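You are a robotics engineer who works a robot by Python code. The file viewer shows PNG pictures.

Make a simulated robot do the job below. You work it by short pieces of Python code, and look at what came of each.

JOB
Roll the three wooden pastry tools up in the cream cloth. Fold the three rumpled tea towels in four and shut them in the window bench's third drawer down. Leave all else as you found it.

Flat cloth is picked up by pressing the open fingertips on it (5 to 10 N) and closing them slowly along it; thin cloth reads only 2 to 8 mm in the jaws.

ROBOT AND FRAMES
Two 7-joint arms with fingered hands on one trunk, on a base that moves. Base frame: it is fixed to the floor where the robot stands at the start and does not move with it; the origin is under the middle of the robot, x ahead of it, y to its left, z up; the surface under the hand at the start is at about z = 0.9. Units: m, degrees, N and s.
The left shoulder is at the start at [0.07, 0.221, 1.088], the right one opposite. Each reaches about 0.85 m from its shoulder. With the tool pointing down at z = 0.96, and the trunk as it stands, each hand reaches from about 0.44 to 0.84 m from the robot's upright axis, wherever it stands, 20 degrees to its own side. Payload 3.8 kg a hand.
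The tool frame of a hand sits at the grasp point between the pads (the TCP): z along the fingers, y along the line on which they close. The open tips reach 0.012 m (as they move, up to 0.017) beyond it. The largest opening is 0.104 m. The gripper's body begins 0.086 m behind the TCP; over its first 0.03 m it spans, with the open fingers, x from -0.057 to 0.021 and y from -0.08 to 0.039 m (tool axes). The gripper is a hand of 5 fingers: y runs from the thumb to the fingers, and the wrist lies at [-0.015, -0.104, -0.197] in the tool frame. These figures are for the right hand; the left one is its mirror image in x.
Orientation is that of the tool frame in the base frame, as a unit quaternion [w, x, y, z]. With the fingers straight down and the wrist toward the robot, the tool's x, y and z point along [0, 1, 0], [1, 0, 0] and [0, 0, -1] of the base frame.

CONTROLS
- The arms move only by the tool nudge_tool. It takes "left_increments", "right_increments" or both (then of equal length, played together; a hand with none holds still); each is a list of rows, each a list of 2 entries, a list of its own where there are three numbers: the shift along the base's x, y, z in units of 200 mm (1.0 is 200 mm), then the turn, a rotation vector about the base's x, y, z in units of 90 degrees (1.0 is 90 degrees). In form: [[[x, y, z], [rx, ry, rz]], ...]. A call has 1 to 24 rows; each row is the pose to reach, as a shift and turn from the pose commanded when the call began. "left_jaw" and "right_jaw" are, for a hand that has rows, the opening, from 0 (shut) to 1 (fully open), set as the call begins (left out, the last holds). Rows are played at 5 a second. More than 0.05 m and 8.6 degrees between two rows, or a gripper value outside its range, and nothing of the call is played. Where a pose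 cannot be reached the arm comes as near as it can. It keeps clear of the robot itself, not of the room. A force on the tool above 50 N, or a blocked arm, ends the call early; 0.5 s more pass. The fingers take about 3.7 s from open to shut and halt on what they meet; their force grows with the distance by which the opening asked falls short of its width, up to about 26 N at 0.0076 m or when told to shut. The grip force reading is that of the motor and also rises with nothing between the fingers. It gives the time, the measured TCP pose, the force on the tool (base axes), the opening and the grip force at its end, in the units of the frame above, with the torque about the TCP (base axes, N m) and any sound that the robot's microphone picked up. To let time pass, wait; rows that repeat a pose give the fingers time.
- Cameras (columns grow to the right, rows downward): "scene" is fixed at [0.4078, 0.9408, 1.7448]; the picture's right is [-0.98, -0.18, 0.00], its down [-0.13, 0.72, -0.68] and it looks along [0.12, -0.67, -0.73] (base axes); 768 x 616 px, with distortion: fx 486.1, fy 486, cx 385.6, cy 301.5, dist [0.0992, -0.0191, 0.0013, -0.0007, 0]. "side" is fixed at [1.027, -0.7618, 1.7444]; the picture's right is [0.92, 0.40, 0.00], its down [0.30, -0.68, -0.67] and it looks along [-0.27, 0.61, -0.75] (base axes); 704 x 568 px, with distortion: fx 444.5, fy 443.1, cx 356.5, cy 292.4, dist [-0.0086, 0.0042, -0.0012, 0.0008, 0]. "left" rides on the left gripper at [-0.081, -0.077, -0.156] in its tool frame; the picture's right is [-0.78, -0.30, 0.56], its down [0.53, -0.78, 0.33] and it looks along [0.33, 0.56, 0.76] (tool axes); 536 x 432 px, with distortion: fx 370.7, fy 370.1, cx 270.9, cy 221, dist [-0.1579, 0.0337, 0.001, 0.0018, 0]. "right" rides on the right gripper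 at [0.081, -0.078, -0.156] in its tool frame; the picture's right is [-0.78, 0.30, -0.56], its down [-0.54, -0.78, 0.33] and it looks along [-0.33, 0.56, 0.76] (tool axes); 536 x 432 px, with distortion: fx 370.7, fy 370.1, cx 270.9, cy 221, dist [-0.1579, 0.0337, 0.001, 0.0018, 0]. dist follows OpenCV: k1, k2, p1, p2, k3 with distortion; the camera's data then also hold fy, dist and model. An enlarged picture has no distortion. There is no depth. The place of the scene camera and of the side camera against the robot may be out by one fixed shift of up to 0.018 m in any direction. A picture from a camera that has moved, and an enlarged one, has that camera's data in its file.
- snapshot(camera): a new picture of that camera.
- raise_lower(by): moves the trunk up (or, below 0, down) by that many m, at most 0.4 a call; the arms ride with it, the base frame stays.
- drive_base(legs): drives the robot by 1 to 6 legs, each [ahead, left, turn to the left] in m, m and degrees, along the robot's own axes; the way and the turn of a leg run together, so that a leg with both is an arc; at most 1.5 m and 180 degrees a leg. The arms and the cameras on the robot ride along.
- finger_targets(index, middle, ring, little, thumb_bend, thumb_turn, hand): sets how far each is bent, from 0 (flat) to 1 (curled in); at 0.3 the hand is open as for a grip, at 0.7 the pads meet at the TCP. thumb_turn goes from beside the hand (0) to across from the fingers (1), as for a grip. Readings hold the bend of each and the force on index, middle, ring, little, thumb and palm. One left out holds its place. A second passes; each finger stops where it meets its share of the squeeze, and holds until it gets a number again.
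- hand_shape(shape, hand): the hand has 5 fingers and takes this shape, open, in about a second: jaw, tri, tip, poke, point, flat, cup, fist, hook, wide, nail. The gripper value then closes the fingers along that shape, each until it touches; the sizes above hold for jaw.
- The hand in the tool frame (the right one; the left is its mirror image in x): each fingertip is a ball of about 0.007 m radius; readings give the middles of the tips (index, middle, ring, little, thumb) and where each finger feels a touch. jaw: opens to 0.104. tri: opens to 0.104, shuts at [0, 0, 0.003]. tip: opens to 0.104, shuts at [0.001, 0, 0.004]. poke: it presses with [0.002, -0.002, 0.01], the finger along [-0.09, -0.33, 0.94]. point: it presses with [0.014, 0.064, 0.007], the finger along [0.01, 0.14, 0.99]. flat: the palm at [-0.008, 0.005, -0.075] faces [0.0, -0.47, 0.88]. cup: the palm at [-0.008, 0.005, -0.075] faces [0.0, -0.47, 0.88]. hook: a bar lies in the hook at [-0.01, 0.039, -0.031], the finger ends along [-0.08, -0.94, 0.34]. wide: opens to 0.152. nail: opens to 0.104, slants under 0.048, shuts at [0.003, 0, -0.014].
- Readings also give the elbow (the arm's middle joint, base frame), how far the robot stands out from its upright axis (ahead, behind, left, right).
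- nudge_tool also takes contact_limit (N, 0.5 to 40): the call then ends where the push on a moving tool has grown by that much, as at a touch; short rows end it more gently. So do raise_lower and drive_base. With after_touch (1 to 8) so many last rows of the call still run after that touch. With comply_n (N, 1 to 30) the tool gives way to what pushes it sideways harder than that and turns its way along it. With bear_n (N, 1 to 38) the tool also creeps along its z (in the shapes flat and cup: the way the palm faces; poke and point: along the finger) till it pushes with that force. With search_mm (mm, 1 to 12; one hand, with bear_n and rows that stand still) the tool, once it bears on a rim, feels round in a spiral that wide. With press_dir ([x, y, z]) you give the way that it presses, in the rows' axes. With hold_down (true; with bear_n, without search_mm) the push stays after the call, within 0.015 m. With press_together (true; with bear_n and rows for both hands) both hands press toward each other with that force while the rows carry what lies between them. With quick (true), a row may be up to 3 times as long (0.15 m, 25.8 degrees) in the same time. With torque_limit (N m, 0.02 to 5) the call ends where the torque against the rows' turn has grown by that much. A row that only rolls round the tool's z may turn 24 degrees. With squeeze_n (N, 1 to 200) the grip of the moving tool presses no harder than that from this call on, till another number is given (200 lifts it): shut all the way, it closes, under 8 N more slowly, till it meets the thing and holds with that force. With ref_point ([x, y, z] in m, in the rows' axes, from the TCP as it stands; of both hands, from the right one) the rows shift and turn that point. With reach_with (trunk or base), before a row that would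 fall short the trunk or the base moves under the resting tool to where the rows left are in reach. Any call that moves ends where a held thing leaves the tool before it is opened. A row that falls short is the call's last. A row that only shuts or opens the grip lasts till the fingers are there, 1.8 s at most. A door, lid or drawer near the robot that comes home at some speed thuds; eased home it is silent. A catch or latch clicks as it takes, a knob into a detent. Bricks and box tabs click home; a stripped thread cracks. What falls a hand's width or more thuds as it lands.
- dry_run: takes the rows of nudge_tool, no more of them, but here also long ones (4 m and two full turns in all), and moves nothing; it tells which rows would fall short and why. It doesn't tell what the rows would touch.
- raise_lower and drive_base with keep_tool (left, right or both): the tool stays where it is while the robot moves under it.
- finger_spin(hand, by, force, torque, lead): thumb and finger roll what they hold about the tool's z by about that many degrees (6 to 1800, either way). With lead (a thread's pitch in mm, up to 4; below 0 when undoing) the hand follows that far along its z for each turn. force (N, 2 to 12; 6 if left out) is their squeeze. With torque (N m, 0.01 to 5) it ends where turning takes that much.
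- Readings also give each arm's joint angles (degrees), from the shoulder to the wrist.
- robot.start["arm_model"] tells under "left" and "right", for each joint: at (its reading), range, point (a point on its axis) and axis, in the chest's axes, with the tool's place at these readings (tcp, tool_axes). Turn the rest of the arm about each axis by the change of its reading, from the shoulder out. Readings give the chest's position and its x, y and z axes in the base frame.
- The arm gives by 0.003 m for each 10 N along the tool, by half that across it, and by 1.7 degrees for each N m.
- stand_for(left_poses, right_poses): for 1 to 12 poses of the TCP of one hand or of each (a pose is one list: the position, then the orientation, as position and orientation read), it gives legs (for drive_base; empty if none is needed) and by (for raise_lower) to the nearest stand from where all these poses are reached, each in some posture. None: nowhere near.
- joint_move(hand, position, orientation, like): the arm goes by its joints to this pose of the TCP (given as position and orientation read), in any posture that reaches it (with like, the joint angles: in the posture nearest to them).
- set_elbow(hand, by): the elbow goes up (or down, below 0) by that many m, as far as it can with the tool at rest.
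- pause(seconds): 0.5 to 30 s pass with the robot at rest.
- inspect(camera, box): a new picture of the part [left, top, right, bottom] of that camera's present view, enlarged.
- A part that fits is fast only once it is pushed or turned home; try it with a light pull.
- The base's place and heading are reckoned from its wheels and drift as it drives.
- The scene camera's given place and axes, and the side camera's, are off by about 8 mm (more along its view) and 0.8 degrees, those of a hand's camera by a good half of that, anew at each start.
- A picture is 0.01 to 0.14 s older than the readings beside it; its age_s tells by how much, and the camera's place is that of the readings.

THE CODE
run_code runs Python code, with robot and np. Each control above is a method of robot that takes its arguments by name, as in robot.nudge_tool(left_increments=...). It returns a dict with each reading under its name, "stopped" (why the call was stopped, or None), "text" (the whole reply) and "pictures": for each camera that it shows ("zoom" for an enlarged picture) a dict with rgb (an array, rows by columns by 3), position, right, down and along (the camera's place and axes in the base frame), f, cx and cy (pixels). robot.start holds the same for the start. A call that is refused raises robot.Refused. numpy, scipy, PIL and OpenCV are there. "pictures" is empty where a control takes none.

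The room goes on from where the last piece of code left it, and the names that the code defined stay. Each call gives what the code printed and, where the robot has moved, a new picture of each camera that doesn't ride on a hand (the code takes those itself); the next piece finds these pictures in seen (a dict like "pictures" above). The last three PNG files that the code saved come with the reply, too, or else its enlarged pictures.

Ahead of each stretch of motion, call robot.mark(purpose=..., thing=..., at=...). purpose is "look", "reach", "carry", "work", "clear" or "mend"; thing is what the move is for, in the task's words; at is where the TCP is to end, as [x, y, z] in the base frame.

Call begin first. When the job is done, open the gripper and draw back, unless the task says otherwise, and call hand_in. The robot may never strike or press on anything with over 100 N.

Request:
begin()

```text
The code runs in /workdir/runs/start0.
time_s: 0.0
left_position: [0.4538, 0.4067, 1.1042]
left_orientation: [-0.002, 0.705, 0.709, 0.002]
left_ft_force: [0.0, 0.0, 0.0]
left_moment: [0.0, 0.0, 0.0]
left_width: 0.1037
left_grasp_force: 0.1
left_shape: jaw
left_bend: [0.3, 0.3, 0.3, 0.3, 0.3, 0.97]
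left_finger forces: [0.0, 0.0, 0.0, 0.1, 0.1, 0.0]
left_fingertips: [[-0.0053, 0.0589, 0.0032], [0.0114, 0.0589, 0.0038], [0.027, 0.0592, 0.0], [0.0423, 0.0576, -0.0192], [-0.0001, -0.0592, 0.0022]]
left_joint angles: [59.8, 81.8, -5.6, 110.4, 83.7, -97.8, 21.1]
left_elbow: [0.123, 0.51, 1.08]
right_position: [0.5596, -0.0277, 1.1005]
right_orientation: [-0.003, 0.707, 0.707, -0.001]
right_ft_force: [0.0, 0.0, 0.0]
right_moment: [0.0, 0.0, 0.0]
right_width: 0.1037
right_grasp_force: 0.1
right_shape: jaw
right_bend: [0.3, 0.3, 0.3, 0.3, 0.3, 0.97]
right_finger forces: [0.0, 0.0, 0.0, 0.0, 0.0, 0.0]
right_fingertips: [[0.006, 0.058, 0.0032], [-0.0106, 0.059, 0.0042], [-0.0274, 0.0588, -0.0001], [-0.0426, 0.0572, -0.0191], [0.0007, -0.0589, 0.0024]]
right_joint angles: [110.9, 23.2, -65.4, 92.0, -115.7, 102.2, -119.5]
right_elbow: [0.344, -0.311, 1.1431]
trunk travel left (down, up): [-0.172, 0.284]
robot x, y, heading: [-0.0, -0.0005, -0.3]
stands out: [0.64, 0.32, 0.58, 0.39]
chest position: [0.0311, 0.0001, 1.0964]
chest axes: [[0.9777, -0.0001, -0.21], [0.0, 1.0, -0.0001], [0.21, 0.0001, 0.9777]]
at 0 s; pictures: scene, side
```

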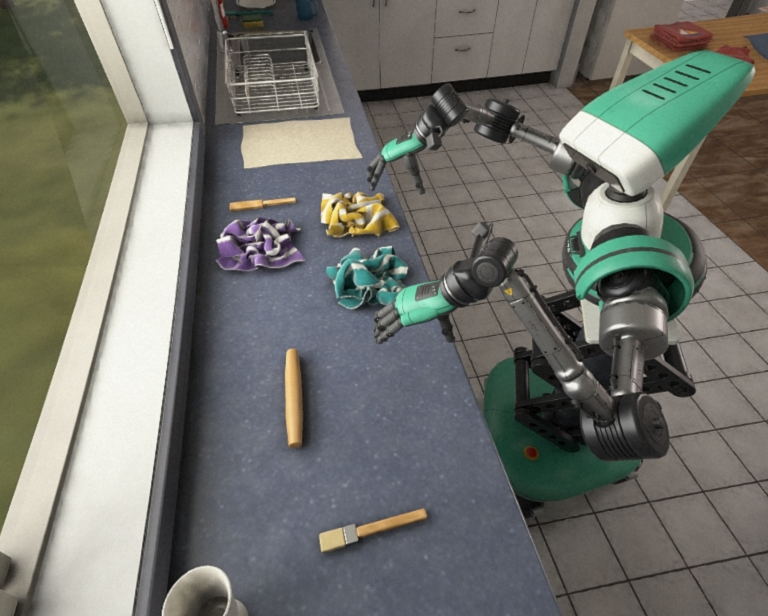

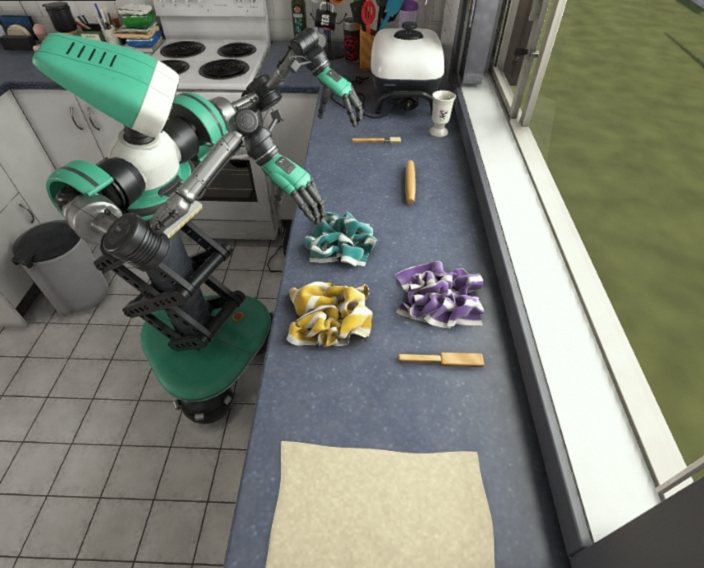

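```python
import numpy as np, cv2, json
from PIL import Image
print({k:(v if k!='pictures' else None) for k,v in robot.start.items() if k not in('text',)})
for c in ['scene','side','left','right']:
    r=robot.snapshot(camera=c)
    p=r['pictures'][c]
    print(c,{k:v for k,v in p.items() if k!='rgb'})
    Image.fromarray(p['rgb']).save(f'{c}.png')
```

```text
{'stopped': None, 'time_s': 0.0, 'left_position': [0.4538, 0.4067, 1.1042], 'left_orientation': [-0.002, 0.705, 0.709, 0.002], 'left_ft_force': [0.0, 0.0, 0.0], 'left_moment': [0.0, 0.0, 0.0], 'left_width': 0.1037, 'left_grasp_force': 0.1, 'left_shape': 'jaw', 'left_bend': [0.3, 0.3, 0.3, 0.3, 0.3, 0.97], 'left_finger forces': [0.0, 0.0, 0.0, 0.1, 0.1, 0.0], 'left_fingertips': [[-0.0053, 0.0589, 0.0032], [0.0114, 0.0589, 0.0038], [0.027, 0.0592, 0.0], [0.0423, 0.0576, -0.0192], [-0.0001, -0.0592, 0.0022]], 'left_joint angles': [59.8, 81.8, -5.6, 110.4, 83.7, -97.8, 21.1], 'left_elbow': [0.123, 0.51, 1.08], 'right_position': [0.5596, -0.0277, 1.1005], 'right_orientation': [-0.003, 0.707, 0.707, -0.001], 'right_ft_force': [0.0, 0.0, 0.0], 'right_moment': [0.0, 0.0, 0.0], 'right_width': 0.1037, 'right_grasp_force': 0.1, 'right_shape': 'jaw', 'right_bend': [0.3, 0.3, 0.3, 0.3, 0.3, 0.97], 'right_finger forces': [0.0, 0.0, 0.0, 0.0, 0.0, 0.0], 'right_fingertips': [[0.006, 0.058, 0.0032], [-0.0106, 0.059, 0.0042], [-0.0274, 0.0588, -0.0001], [-0.0426, 0.0572, -0.0191], [0.0007, -0.0589, 0.0024]], 'right_joint angles': [110.9, 23.2, -65.4, 92.0, -115.7, 102.2, -119.5], 'right_elbow': [0.344, -0.311, 1.1431], 'trunk travel left (down, up)': [-0.172, 0.284], 'robot x, y, heading': [-0.0, -0.0005, -0.3], 'stands out': [0.64, 0.32, 0.58, 0.39], 'chest position': [0.0311, 0.0001, 1.0964], 'chest axes': [[0.9777, -0.0001, -0.21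], [0.0, 1.0, -0.0001], [0.21, 0.0001, 0.9777]], 'pictures': None, 'arm_model': {'left': {'at': [59.82, 81.78, -5.58, 110.37, 83.73, -97.85, 21.11], 'range': [[-66.0, 170.0], [-23.0, 147.0], [-147.0, 147.0], [2.0, 144.0], [-164.0, 164.0], [-115.0, 115.0], [-172.0, 172.0]], 'point': [[0.0396, 0.152, 0.0002], [0.0396, 0.221, 0.0002], [0.0505, 0.3077, -0.0061], [0.093, 0.5096, 0.0033], [0.1553, 0.4994, 0.0922], [0.2676, 0.4196, 0.2676], [0.3092, 0.4201, 0.2316]], 'axis': [[0.0, -1.0, -0.0001], [0.5025, -0.0001, 0.8646], [-0.1236, -0.9897, 0.0717], [0.8028, -0.1422, -0.579], [-0.5038, 0.3577, -0.7863], [-0.2293, -0.933, -0.2775], [-0.7563, -0.0087, 0.6542]], 'slides': [False, False, False, False, False, False, False], 'tcp': [0.4113, 0.4065, 0.0966], 'tool_axes': [[-0.0068, 1.0, 0.0055], [0.9776, 0.0055, 0.2103], [0.2102, 0.0068, -0.9776]]}, 'right': {'at': [110.86, 23.2, -65.41, 92.02, -115.66, 102.22, -119.51], 'range': [[-66.0, 170.0], [-23.0, 147.0], [-147.0, 147.0], [2.0, 144.0], [-164.0, 164.0], [-115.0, 115.0], [-172.0, 172.0]], 'point': [[0.0396, -0.1522, 0.0002], [0.0396, -0.2212, 0.0002], [0.1149, -0.2557, 0.0289], [0.2959, -0.3115, 0.1111], [0.3379, -0.2332, 0.1743], [0.3727, -0.0438, 0.2869], [0.4141, -0.0436, 0.2507]], 'axis': [[0.0, -1.0, -0.0001], [0.3564, 0.0001, -0.9343], [0.8588, -0.3939, 0.3276], [-0.4772, -0.3826, 0.7911], [0.1559, 0.8491, 0.5047], [-0.5729, 0.4939, -0.6541], [0.7534, 0.0031, -0.6576]], 'slides': [False, False, False, False, False, False, False], 'tcp': [0.5155, -0.0281, 0.1154], 'tool_axes': [[-0.0014, 1.0, 0.0032], [0.9786, 0.0007, 0.206], [0.206, 0.0034, -0.9786]]}}}
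scene {'position': array([0.4078, 0.9408, 1.7448]), 'right': array([-0.9842, -0.1769,  0.    ]), 'down': array([-0.1292,  0.7192, -0.6827]), 'along': array([ 0.1207, -0.6719, -0.7307]), 'f': 486.1, 'cx': 385.6, 'cy': 301.5, 'fy': 486.0, 'dist': array([ 0.0992, -0.0191,  0.0013, -0.0007,  0.    ]), 'model': 'radial', 'age_s': 0.046}
side {'position': array([ 1.027 , -0.7618,  1.7444]), 'right': array([0.9167, 0.3996, 0.    ]), 'down': array([ 0.2981, -0.684 , -0.6658]), 'along': array([-0.266 ,  0.6103, -0.7461]), 'f': 444.5, 'cx': 356.5, 'cy': 292.4, 'fy': 443.1, 'dist': array([-0.0086,  0.0042, -0.0012,  0.0008,  0.    ]), 'model': 'radial', 'age_s': 0.032}
left {'position': array([0.3765, 0.3229, 1.2585]), 'right': array([-0.291 , -0.7748, -0.5614]), 'down': array([-0.7804,  0.5316, -0.3291]), 'along': array([ 0.5534,  0.3423, -0.7593]), 'f': 370.7, 'cx': 270.9, 'cy': 221.0, 'fy': 370.1, 'dist': array([-0.1579,  0.0337,  0.001 ,  0.0018,  0.    ]), 'model': 'radial', 'age_s': 0.033}
right {'position': array([0.4829, 0.0524, 1.2569]), 'right': array([ 0.3003, -0.7768,  0.5536]), 'down': array([-0.7773, -0.5356, -0.33  ]), 'along': array([ 0.5528, -0.3312, -0.7646]), 'f': 370.7, 'cx': 270.9, 'cy': 221.0, 'fy': 370.1, 'dist': array([-0.1579,  0.0337,  0.001 ,  0.0018,  0.    ]), 'model': 'radial', 'age_s': 0.031}
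at 0 s; pictures: side.png, left.png, right.png
```

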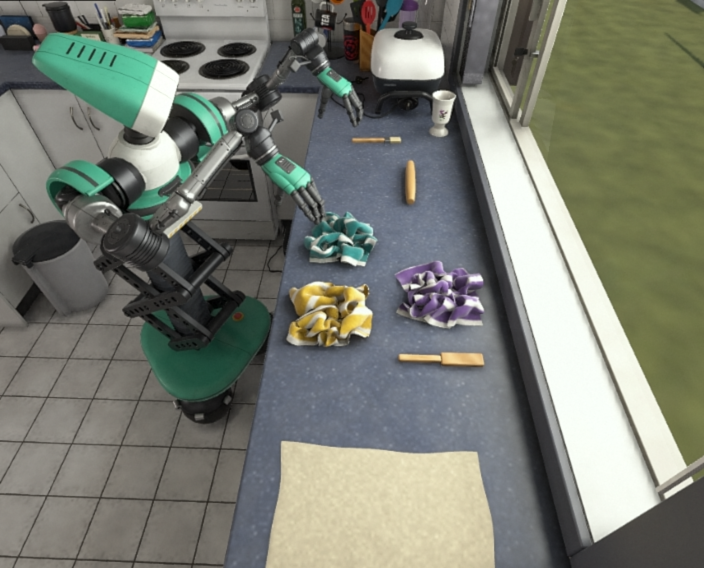

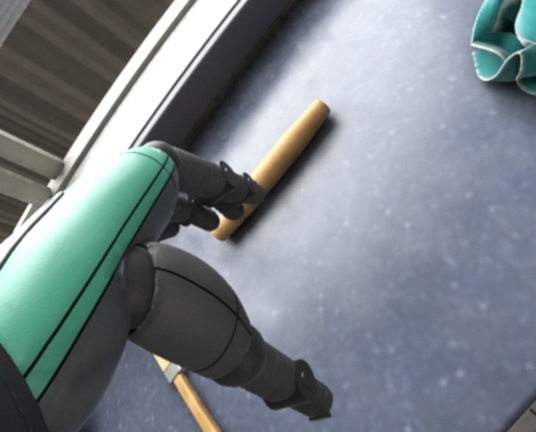

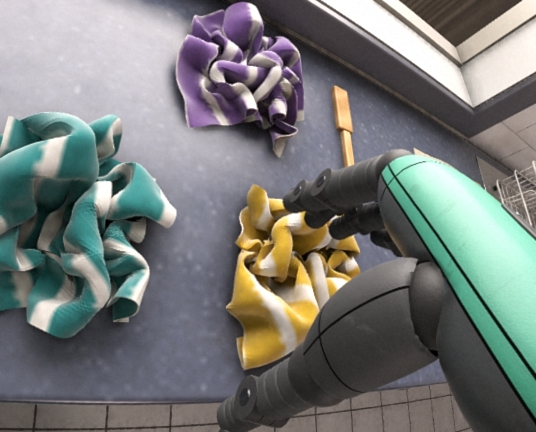

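```python
from scipy.spatial.transform import Rotation as Rot
def snap(c):
    return robot.snapshot(camera=c)['pictures'][c]
def KD(p):
    K=np.array([[p['f'],0,p['cx']],[0,p.get('fy',p['f']),p['cy']],[0,0,1.]])
    D=np.array(p.get('dist',np.zeros(5)),float)
    return K,D
def RM(p): return np.array([p['right'],p['down'],p['along']],float)
def proj(p,P):
    P=np.asarray(P,float).reshape(-1,3)
    K,D=KD(p); c=(P-p['position'])@RM(p).T
    x=c[:,0]/c[:,2]; y=c[:,1]/c[:,2]; r2=x*x+y*y
    k=1+D[0]*r2+D[1]*r2**2+D[4]*r2**3
    xd=x*k+2*D[2]*x*y+D[3]*(r2+2*x*x); yd=y*k+D[2]*(r2+2*y*y)+2*D[3]*x*y
    uv=np.stack([K[0,0]*xd+K[0,2],K[1,1]*yd+K[1,2]],1)
    uv[(c[:,2]<=0.01)|(r2>2.2)]=-1e4
    return uv
def ray(p,uv):
    K,D=KD(p)
    n=cv2.undistortPointsIter(np.array(uv,float).reshape(-1,1,2),K,D,None,None,(cv2.TERM_CRITERIA_COUNT|cv2.TERM_CRITERIA_EPS,50,1e-9)).reshape(-1,2)
    d=np.c_[n,np.ones(len(n))]@RM(p)
    return d/np.linalg.norm(d,axis=1,keepdims=True)
def onz(p,uv,z):
    d=ray(p,uv); t=(z-p['position'][2])/d[:,2]
    return p['position']+d*t[:,None]
def tri(obs):
    A=np.zeros((3,3));b=np.zeros(3)
    for p,uv in obs:
        d=ray(p,uv)[0];M=np.eye(3)-np.outer(d,d);A+=M;b+=M@p['position']
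    X=np.linalg.solve(A,b)
    res=[np.linalg.norm(np.cross(X-p['position'],ray(p,uv)[0])) for p,uv in obs]
    return X,np.round(res,4)
def topdown(p,x0,x1,y0,y1,z,s=1000,grid=0.05):
    # picture up = +x, picture left = +y
    H=int((x1-x0)*s);W=int((y1-y0)*s)
    xs=x1-(np.arange(H)+.5)/s; ys=y1-(np.arange(W)+.5)/s
    X,Y=np.meshgrid(xs,ys,indexing='ij')
    uv=proj(p,np.stack([X.ravel(),Y.ravel(),np.full(X.size,z)],1)).astype(np.float32)
    im=cv2.remap(np.ascontiguousarray(p['rgb']),uv[:,0].reshape(H,W),uv[:,1].reshape(H,W),cv2.INTER_CUBIC)
    if grid:
        ov=im.copy()
        for x in np.arange(np.ceil(x0/grid)*grid,x1,grid):
            r=int((x1-x)*s); cv2.line(ov,(0,r),(W,r),(255,255,255),1)
        for y in np.arange(np.ceil(y0/grid)*grid,y1,grid):
            c=int((y1-y)*s); cv2.line(ov,(c,0),(c,H),(255,255,255),1)
        im=cv2.addWeighted(im,.78,ov,.22,0)
        for x in np.arange(np.ceil(x0/grid)*grid,x1,grid):
            r=int((x1-x)*s); cv2.putText(im,f'{x:.2f}',(2,r-2),0,.38,(255,40,40),1,cv2.LINE_AA)
        for y in np.arange(np.ceil(y0/grid)*grid,y1,grid):
            c=int((y1-y)*s); cv2.putText(im,f'{y:.2f}',(c-14,12),0,.38,(255,40,40),1,cv2.LINE_AA)
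    return im
def save(n,im): Image.fromarray(im).save(n)
S0=snap('scene');D0=snap('side');L0=snap('left');R0=snap('right')
save('a.png',topdown(S0,0.25,1.1,-1.2,1.0,0.9,s=700,grid=0.1))
save('b.png',topdown(D0,0.25,1.1,-1.2,1.0,0.9,s=700,grid=0.1))
```

```text
at 0 s; pictures: a.png, b.png
```

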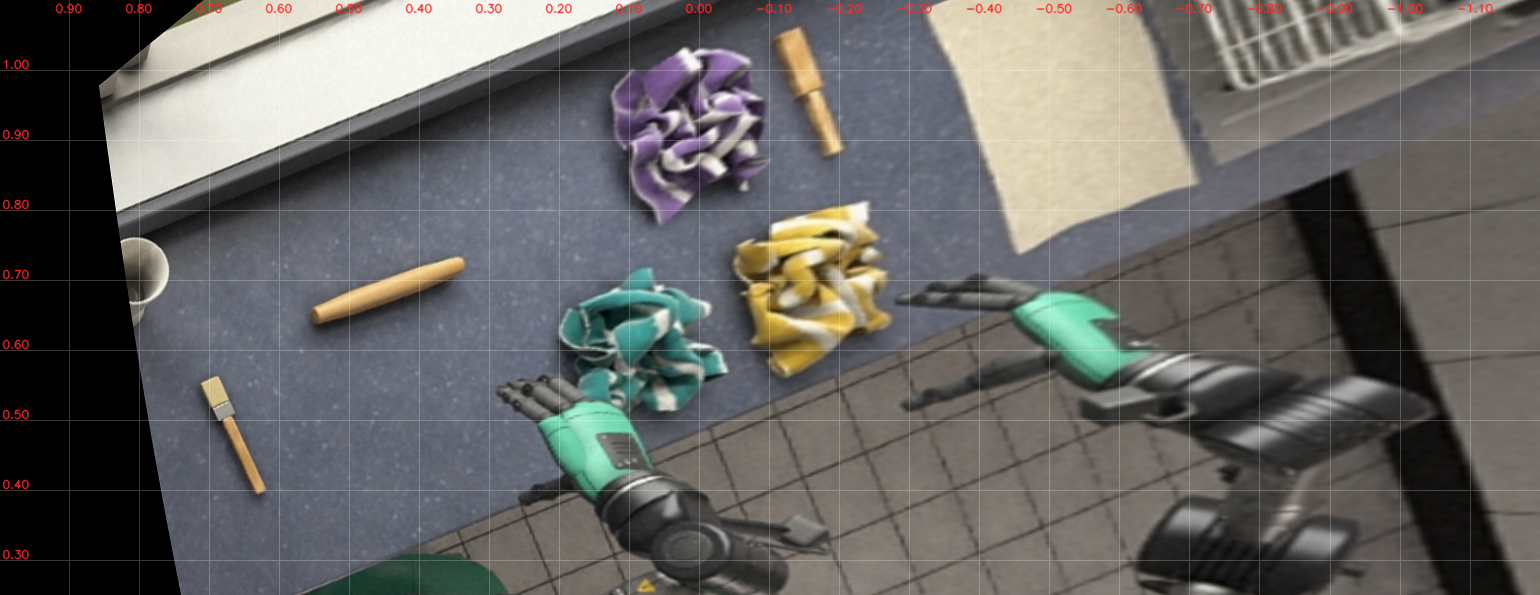

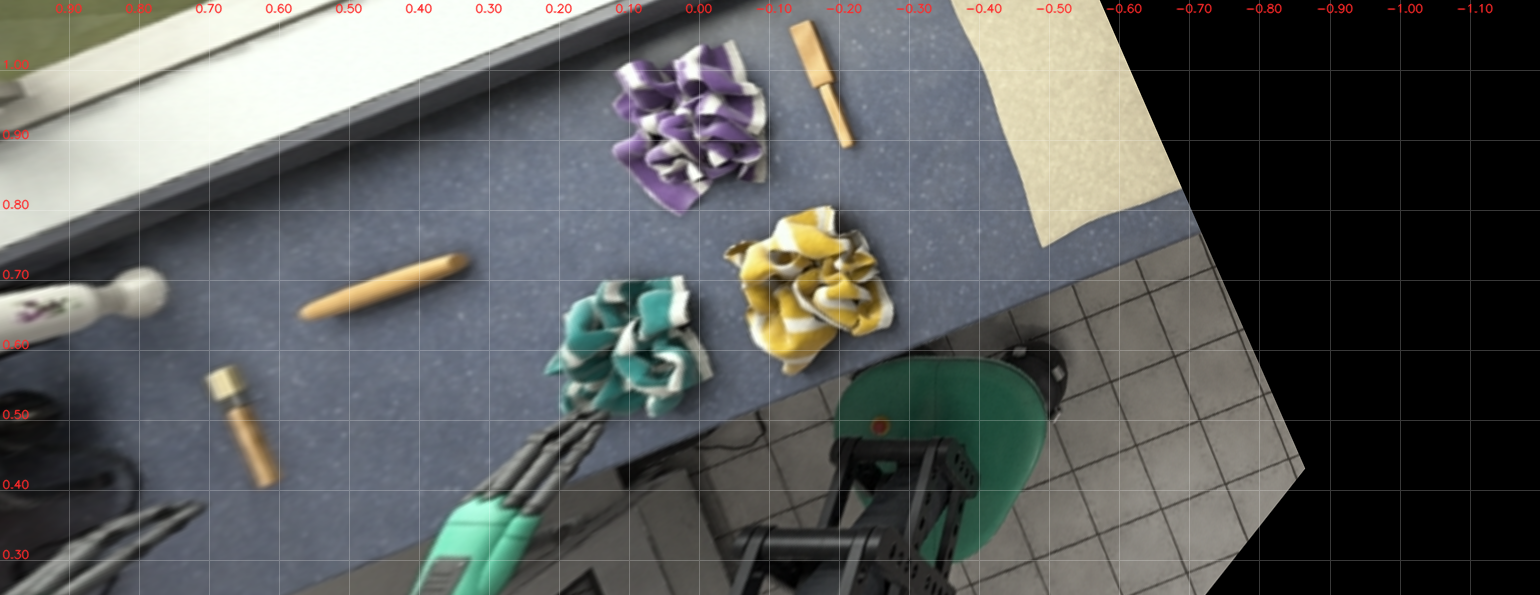

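```python
TH=np.radians(22.0)
def setTH(t):
    global TH,RB
    TH=t; RB=Rot.from_euler('z',TH).as_matrix()
setTH(TH)
def W(p): return np.asarray(p,float)@RB.T   # bench -> base
def B(p): return np.asarray(p,float)@RB     # base -> bench
def inB(p):
    q=dict(p)
    for k in('position','right','down','along'): q[k]=B(p[k])
    return q
save('a.png',topdown(inB(S0),0.35,1.15,-1.4,0.85,0.9,s=700,grid=0.1))
save('b.png',topdown(inB(D0),0.35,1.15,-1.4,0.85,0.9,s=700,grid=0.1))
z=robot.inspect(camera='scene',box=[200,90,440,330])['pictures']['zoom']
print({k:v for k,v in z.items() if k!='rgb'},z['rgb'].shape)
save('c.png',z['rgb'])
```

```text
{'position': array([0.4078, 0.9408, 1.7448]), 'right': array([-0.9842, -0.1769,  0.    ]), 'down': array([-0.1292,  0.7192, -0.6827]), 'along': array([ 0.1207, -0.6719, -0.7307]), 'f': 1262.6, 'cx': 550.8, 'cy': 540.3, 'age_s': 0.046} (614, 768, 3)
at 0 s; pictures: a.png, b.png, c.png
```

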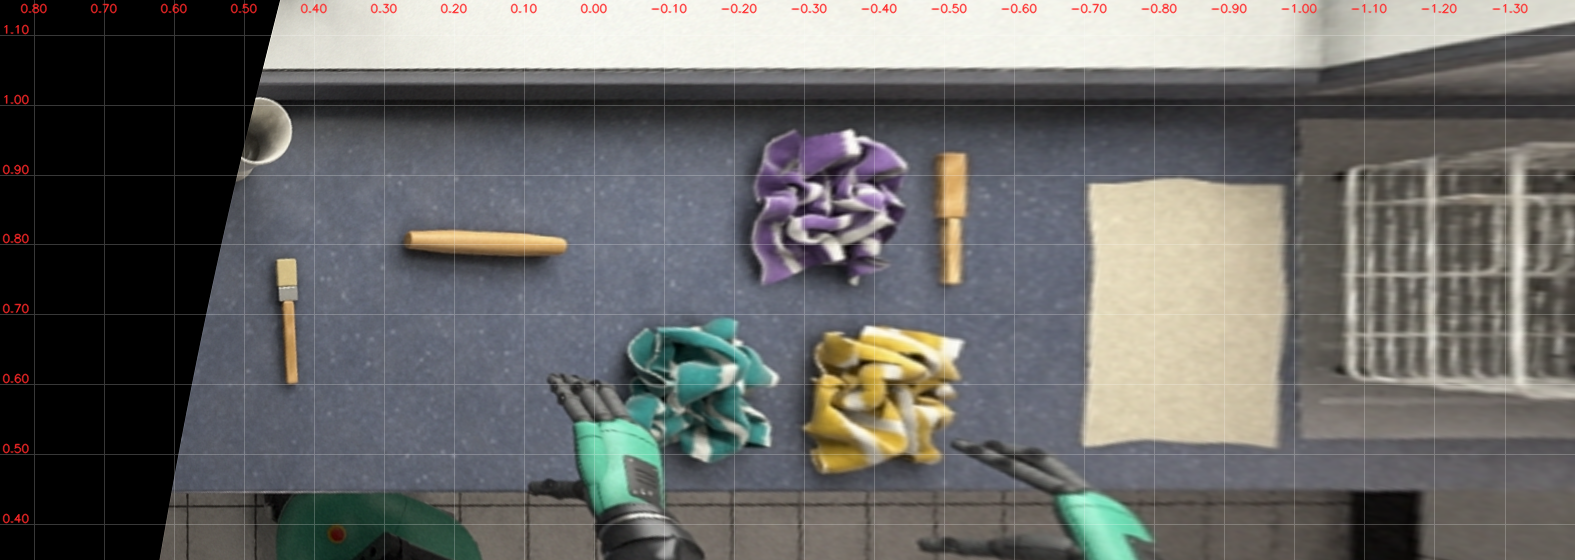

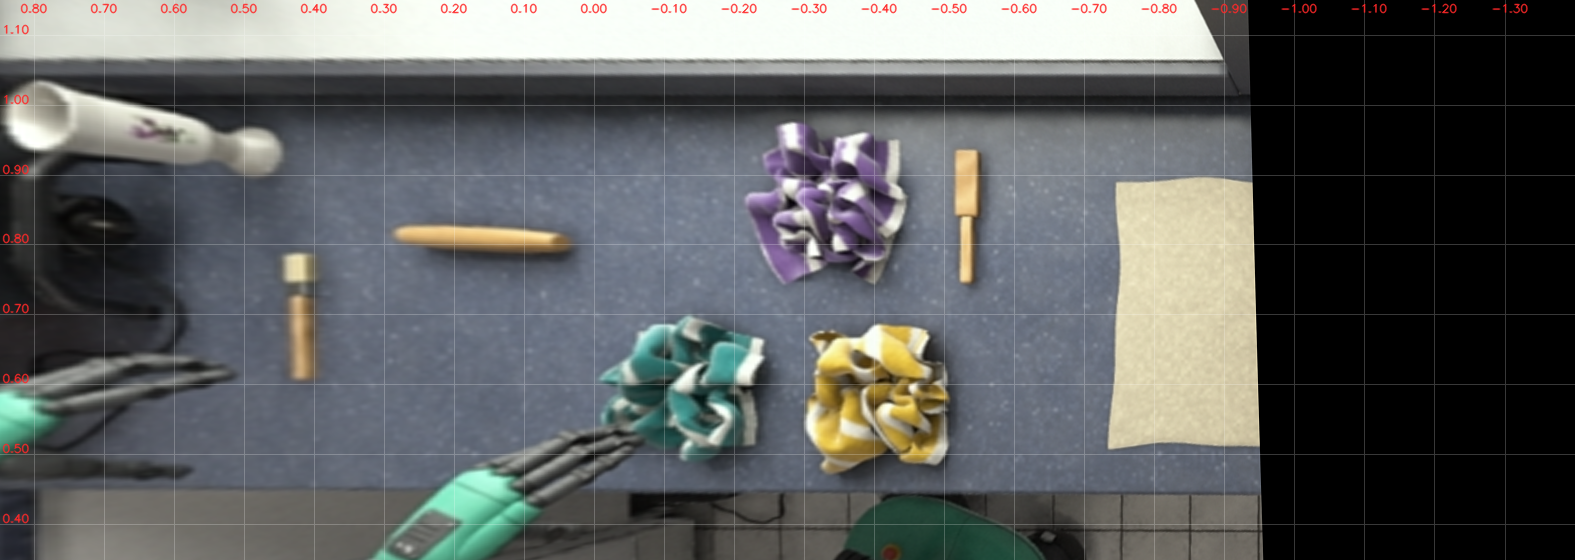

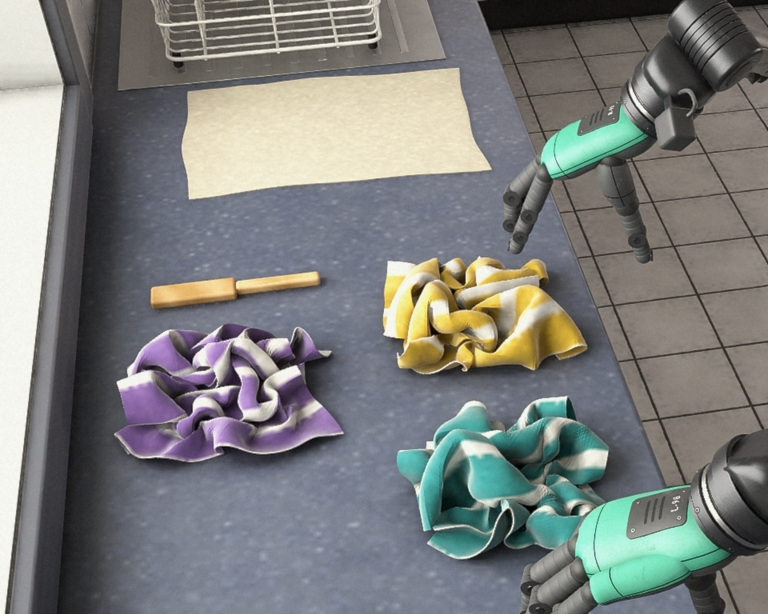

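```python
def q2R(q): return Rot.from_quat([q[1],q[2],q[3],q[0]]).as_matrix()
def R2q(R):
    q=Rot.from_matrix(R).as_quat(); return [float(q[3]),float(q[0]),float(q[1]),float(q[2])]
ST=dict(robot.start)
def tips(st,h):
    return np.array(st[h+'_position'])+np.array(st[h+'_fingertips'])@q2R(st[h+'_orientation']).T
SZ={'scene':(768,616),'side':(704,568),'left':(536,432),'right':(536,432)}
def zoom(c,box):
    w,h=SZ[c]; b=[int(max(0,box[0])),int(max(0,box[1])),int(min(w,box[2])),int(min(h,box[3]))]
    p=robot.inspect(camera=c,box=b)['pictures']['zoom']; p['cam']=c
    return p
def zoom_at(c,p,P,half=64):
    uv=proj(p,P).mean(0); w,h=SZ[c]
    x=np.clip(uv[0],half,w-half); y=np.clip(uv[1],half*.8,h-half*.8)
    return zoom(c,[x-half,y-half*.8,x+half,y+half*.8])
def draw(p,P,r=4,col=(255,0,0),im=None):
    im=p['rgb'].copy() if im is None else im
    for i,uv in enumerate(proj(p,P)):
        cv2.circle(im,(int(round(uv[0])),int(round(uv[1]))),r,col,1,cv2.LINE_AA)
    return im
Z0={}
for c,p in(('scene',S0),('side',D0)):
    ims=[]
    for h in('left','right'):
        z=zoom_at(c,p,tips(ST,h)[[0,4]]); Z0[c,h]=z
        print(c,h,z['f'],z['rgb'].shape,proj(z,tips(ST,h)).round(0).tolist())
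        ims.append(draw(z,tips(ST,h),r=int(0.007*z['f']/np.linalg.norm(tips(ST,h)[0]-z['position']))))
    save(c+'.png',np.hstack(ims))
```

```text
scene left 2907.4 (614, 768, 3) [[188.0, 278.0], [177.0, 323.0], [166.0, 356.0], [161.0, 355.0], [593.0, 344.0]]
scene right 2926.9 (614, 768, 3) [[235.0, 298.0], [241.0, 276.0], [250.0, 244.0], [260.0, 182.0], [534.0, 317.0]]
side left 2440.8 (570, 704, 3) [[448.0, 310.0], [460.0, 297.0], [471.0, 278.0], [480.0, 231.0], [257.0, 263.0]]
side right 2440.8 (570, 704, 3) [[477.0, 319.0], [461.0, 344.0], [442.0, 358.0], [419.0, 342.0], [232.0, 257.0]]
at 0 s; pictures: scene.png, side.png
```

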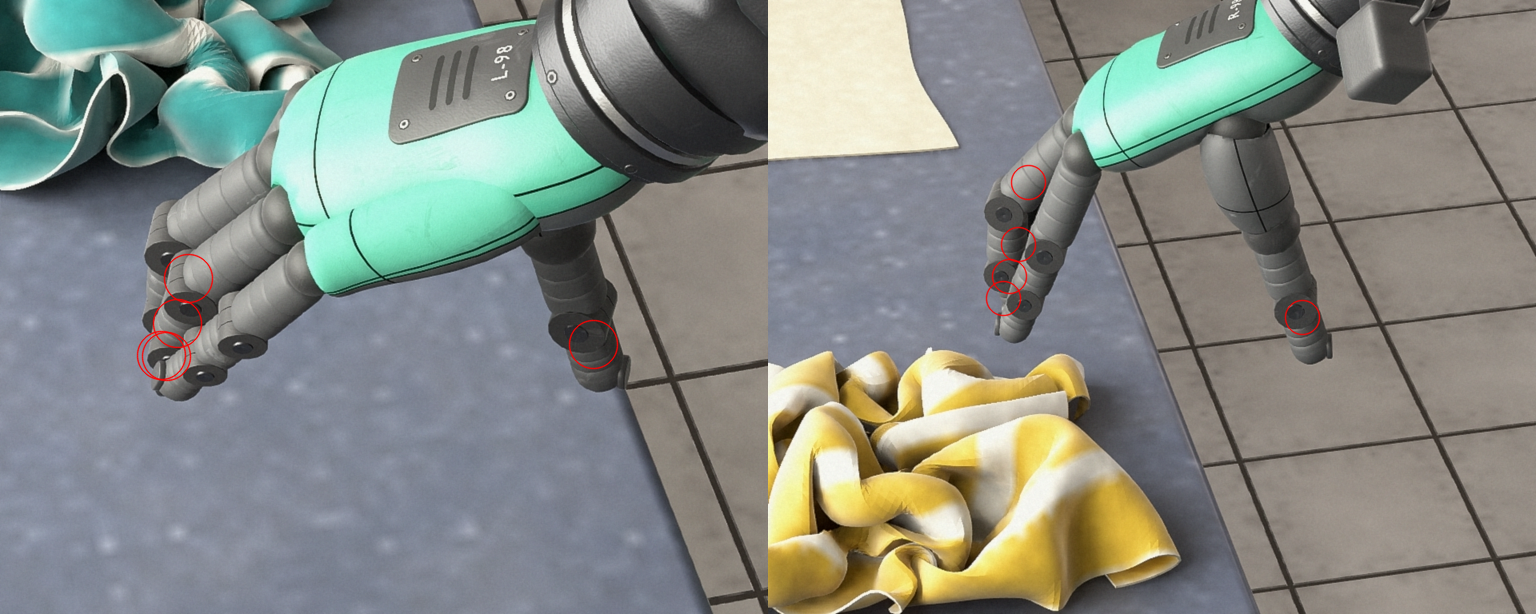

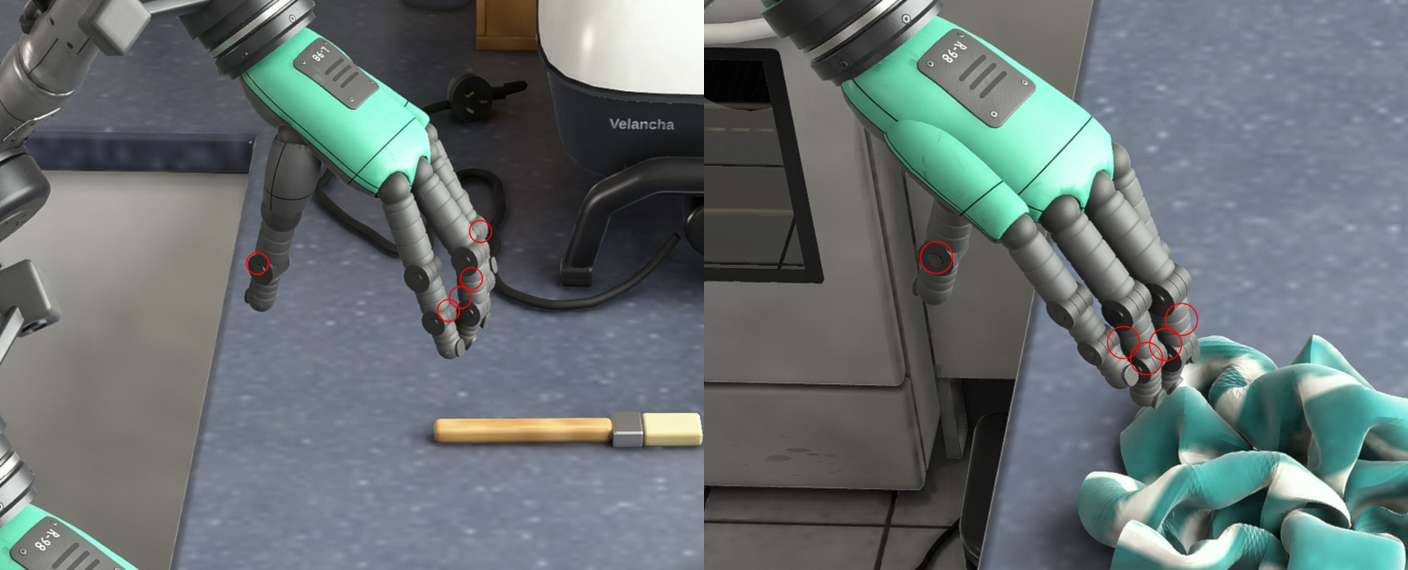

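```python
def tiles(c,box=None,mag=3):
    w,h=SZ[c]; box=box or [0,0,w,h]; tw,th=w/mag,h/mag
    nx=int(np.ceil((box[2]-box[0]-tw)/(tw*.85)))+1 if box[2]-box[0]>tw else 1
    ny=int(np.ceil((box[3]-box[1]-th)/(th*.85)))+1 if box[3]-box[1]>th else 1
    out=[]
    for x in np.linspace(box[0],max(box[0],box[2]-tw),nx):
        for y in np.linspace(box[1],max(box[1],box[3]-th),ny):
            x_=min(x,w-tw);y_=min(y,h-th)
            out.append(zoom(c,[x_,y_,x_+tw,y_+th]))
    return out
def mosaic(ps,x0,x1,y0,y1,z,s=1000):
    H=int((x1-x0)*s);Wd=int((y1-y0)*s)
    xs=x1-(np.arange(H)+.5)/s; ys=y1-(np.arange(Wd)+.5)/s
    X,Y=np.meshgrid(xs,ys,indexing='ij'); P=np.stack([X.ravel(),Y.ravel(),np.full(X.size,z)],1)
    acc=np.zeros((H,Wd,3),np.float32); wt=np.zeros((H,Wd),np.float32)
    for p in ps:
        uv=proj(p,P).astype(np.float32).reshape(H,Wd,2); h,w=p['rgb'].shape[:2]
        m=np.clip(np.minimum(np.minimum(uv[...,0]-1,w-2-uv[...,0]),np.minimum(uv[...,1]-1,h-2-uv[...,1])),0,40)
        im=cv2.remap(np.ascontiguousarray(p['rgb']),uv[...,0],uv[...,1],cv2.INTER_LINEAR)
        acc+=im*m[...,None]; wt+=m
    return (acc/np.maximum(wt,1e-6)[...,None]).astype(np.uint8)
def gridon(im,x0,x1,y0,y1,s,grid=0.05):
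    H,Wd=im.shape[:2]; ov=im.copy()
    gx=np.arange(np.ceil(x0/grid-1e-6)*grid,x1,grid); gy=np.arange(np.ceil(y0/grid-1e-6)*grid,y1,grid)
    for x in gx: r=int((x1-x)*s); cv2.line(ov,(0,r),(Wd,r),(255,255,255),1)
    for y in gy: c=int((y1-y)*s); cv2.line(ov,(c,0),(c,H),(255,255,255),1)
    im=cv2.addWeighted(im,.78,ov,.22,0)
    for x in gx: cv2.putText(im,f'{x:.2f}',(2,int((x1-x)*s)-2),0,.4,(255,40,40),1,cv2.LINE_AA)
    for y in gy: cv2.putText(im,f'{y:.2f}',(int((y1-y)*s)-16,12),0,.4,(255,40,40),1,cv2.LINE_AA)
    return im
import time
t=time.time()
TS=tiles('scene',[150,100,560,616]); TD=tiles('side',[220,90,600,568]); TL=tiles('left',mag=2); TR=tiles('right',mag=2)
print(len(TS),len(TD),len(TL),time.time()-t)
ext=(0.42,1.05,-1.1,0.6)
MS={k:mosaic([inB(p) for p in T],*ext,0.89,s=900) for k,T in dict(scene=TS,side=TD,left=TL,right=TR).items()}
save('a.png',np.vstack([MS['scene'],MS['side']])); save('b.png',np.vstack([MS['left'],MS['right']]))
```

```text
6 6 9 14.759618997573853
at 0 s; pictures: a.png, b.png
```

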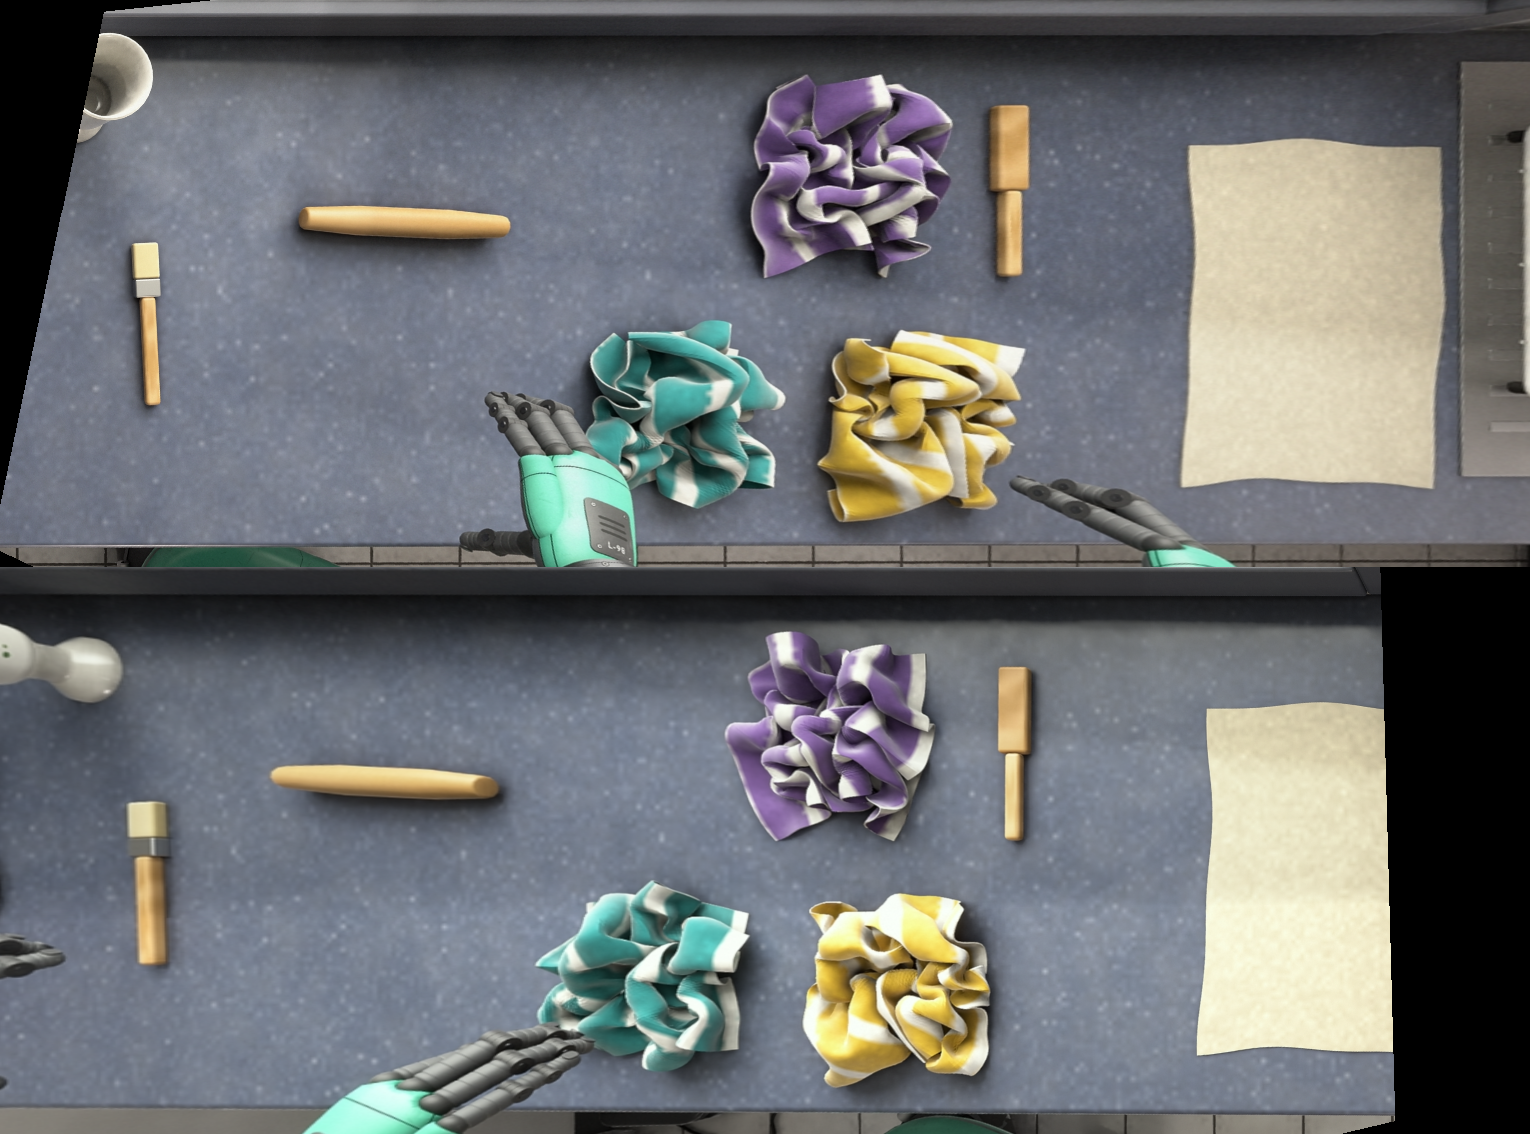

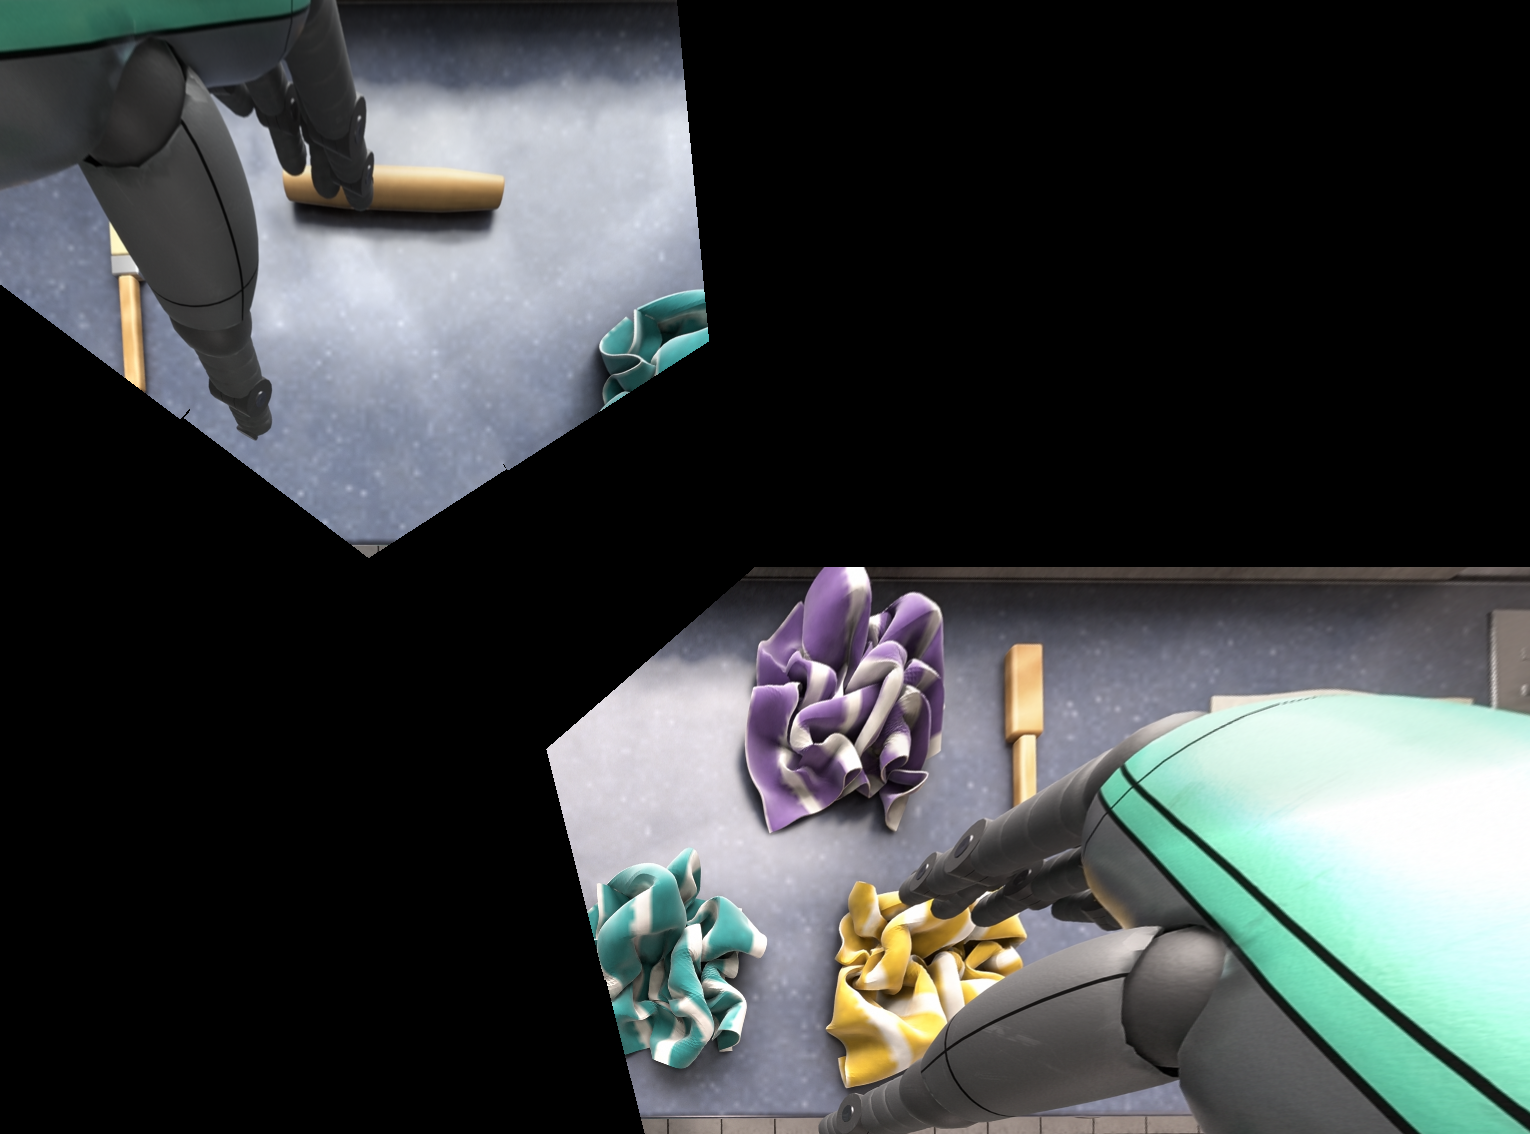

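```python
def hp(im,s=1.0):
    g=cv2.cvtColor(im,cv2.COLOR_RGB2GRAY).astype(np.float32)
    return np.clip(cv2.GaussianBlur(g,(0,0),1.3*s)-cv2.GaussianBlur(g,(0,0),5*s),-12,12)
def benchmask(im):
    f=cv2.GaussianBlur(im,(0,0),2).astype(int)
    m=((f[...,2]>f[...,0]+2)&(f[...,2]>=f[...,1]+4)&(f[...,1]>=f[...,0]-6)&(f.sum(2)>180)).astype(np.uint8)
    return cv2.erode(m,np.ones((7,7)))
def match(A,Bm,r=30,sr=45,step=35,thr=.5):
    a,b=hp(A),hp(Bm); ma,mb=benchmask(A),benchmask(Bm); out=[]
    H,Wd=a.shape
    for y in range(r,H-r,step):
        for x in range(r,Wd-r,step):
            if ma[y-r:y+r,x-r:x+r].mean()<.99 or not mb[y,x]: continue
            y0,x0=max(0,y-r-sr),max(0,x-r-sr)
            res=cv2.matchTemplate(b[y0:y+r+sr,x0:x+r+sr],a[y-r:y+r,x-r:x+r],cv2.TM_CCOEFF_NORMED)
            _,mx,_,(i,j)=cv2.minMaxLoc(res)
            if mx<thr or i==0 or j==0 or i==res.shape[1]-1 or j==res.shape[0]-1: continue
            di=.5*(res[j,i-1]-res[j,i+1])/(res[j,i-1]-2*mx+res[j,i+1]); dj=.5*(res[j-1,i]-res[j+1,i])/(res[j-1,i]-2*mx+res[j+1,i])
            out.append([x,y,x0+i+r+di,y0+j+r+dj,mx])
    return np.array(out).reshape(-1,5)
MT={}
for a,b in(('scene','side'),('left','scene'),('left','side'),('right','side'),('right','scene')):
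    m=match(MS[a],MS[b],r=24 if a in('left','right') else 30,step=20 if a in('left','right') else 35); MT[a,b]=m
    d=m[:,2:4]-m[:,:2]
    print(a,b,len(m),np.median(d,0).round(1),np.percentile(d,[10,90],axis=0).round(1).tolist())
ims=[]
for h,p in(('left',L0),('right',R0)):
    z=zoom(h,[160,150,400,432] if h=='left' else [170,150,410,432]); Z0[h,h]=z
    print(h,proj(z,tips(ST,h)).round(0).tolist(),z['rgb'].shape)
    ims.append(cv2.resize(draw(z,tips(ST,h),r=int(0.007*z['f']/.2)),None,fx=1.5,fy=1.5))
save('a.png',np.hstack(ims))
```

```text
scene side 144 [14.  -5.4] [[12.0, -6.7], [17.9, -2.2]]
left scene 197 [-3.9 14.2] [[-11.8, 7.3], [2.4, 24.8]]
left side 203 [8.7 9. ] [[3.2, 3.3], [16.1, 19.1]]
right side 17 [-0.6 11.2] [[-1.7, 2.2], [5.7, 11.9]]
right scene 35 [-19.7  15.8] [[-25.4, 7.2], [-8.0, 16.7]]
left [[224.0, 75.0], [195.0, 97.0], [163.0, 113.0], [105.0, 121.0], [315.0, 384.0]] (434, 536, 3)
right [[261.0, 76.0], [290.0, 97.0], [325.0, 115.0], [382.0, 123.0], [168.0, 381.0]] (434, 536, 3)
at 0 s; pictures: a.png
```

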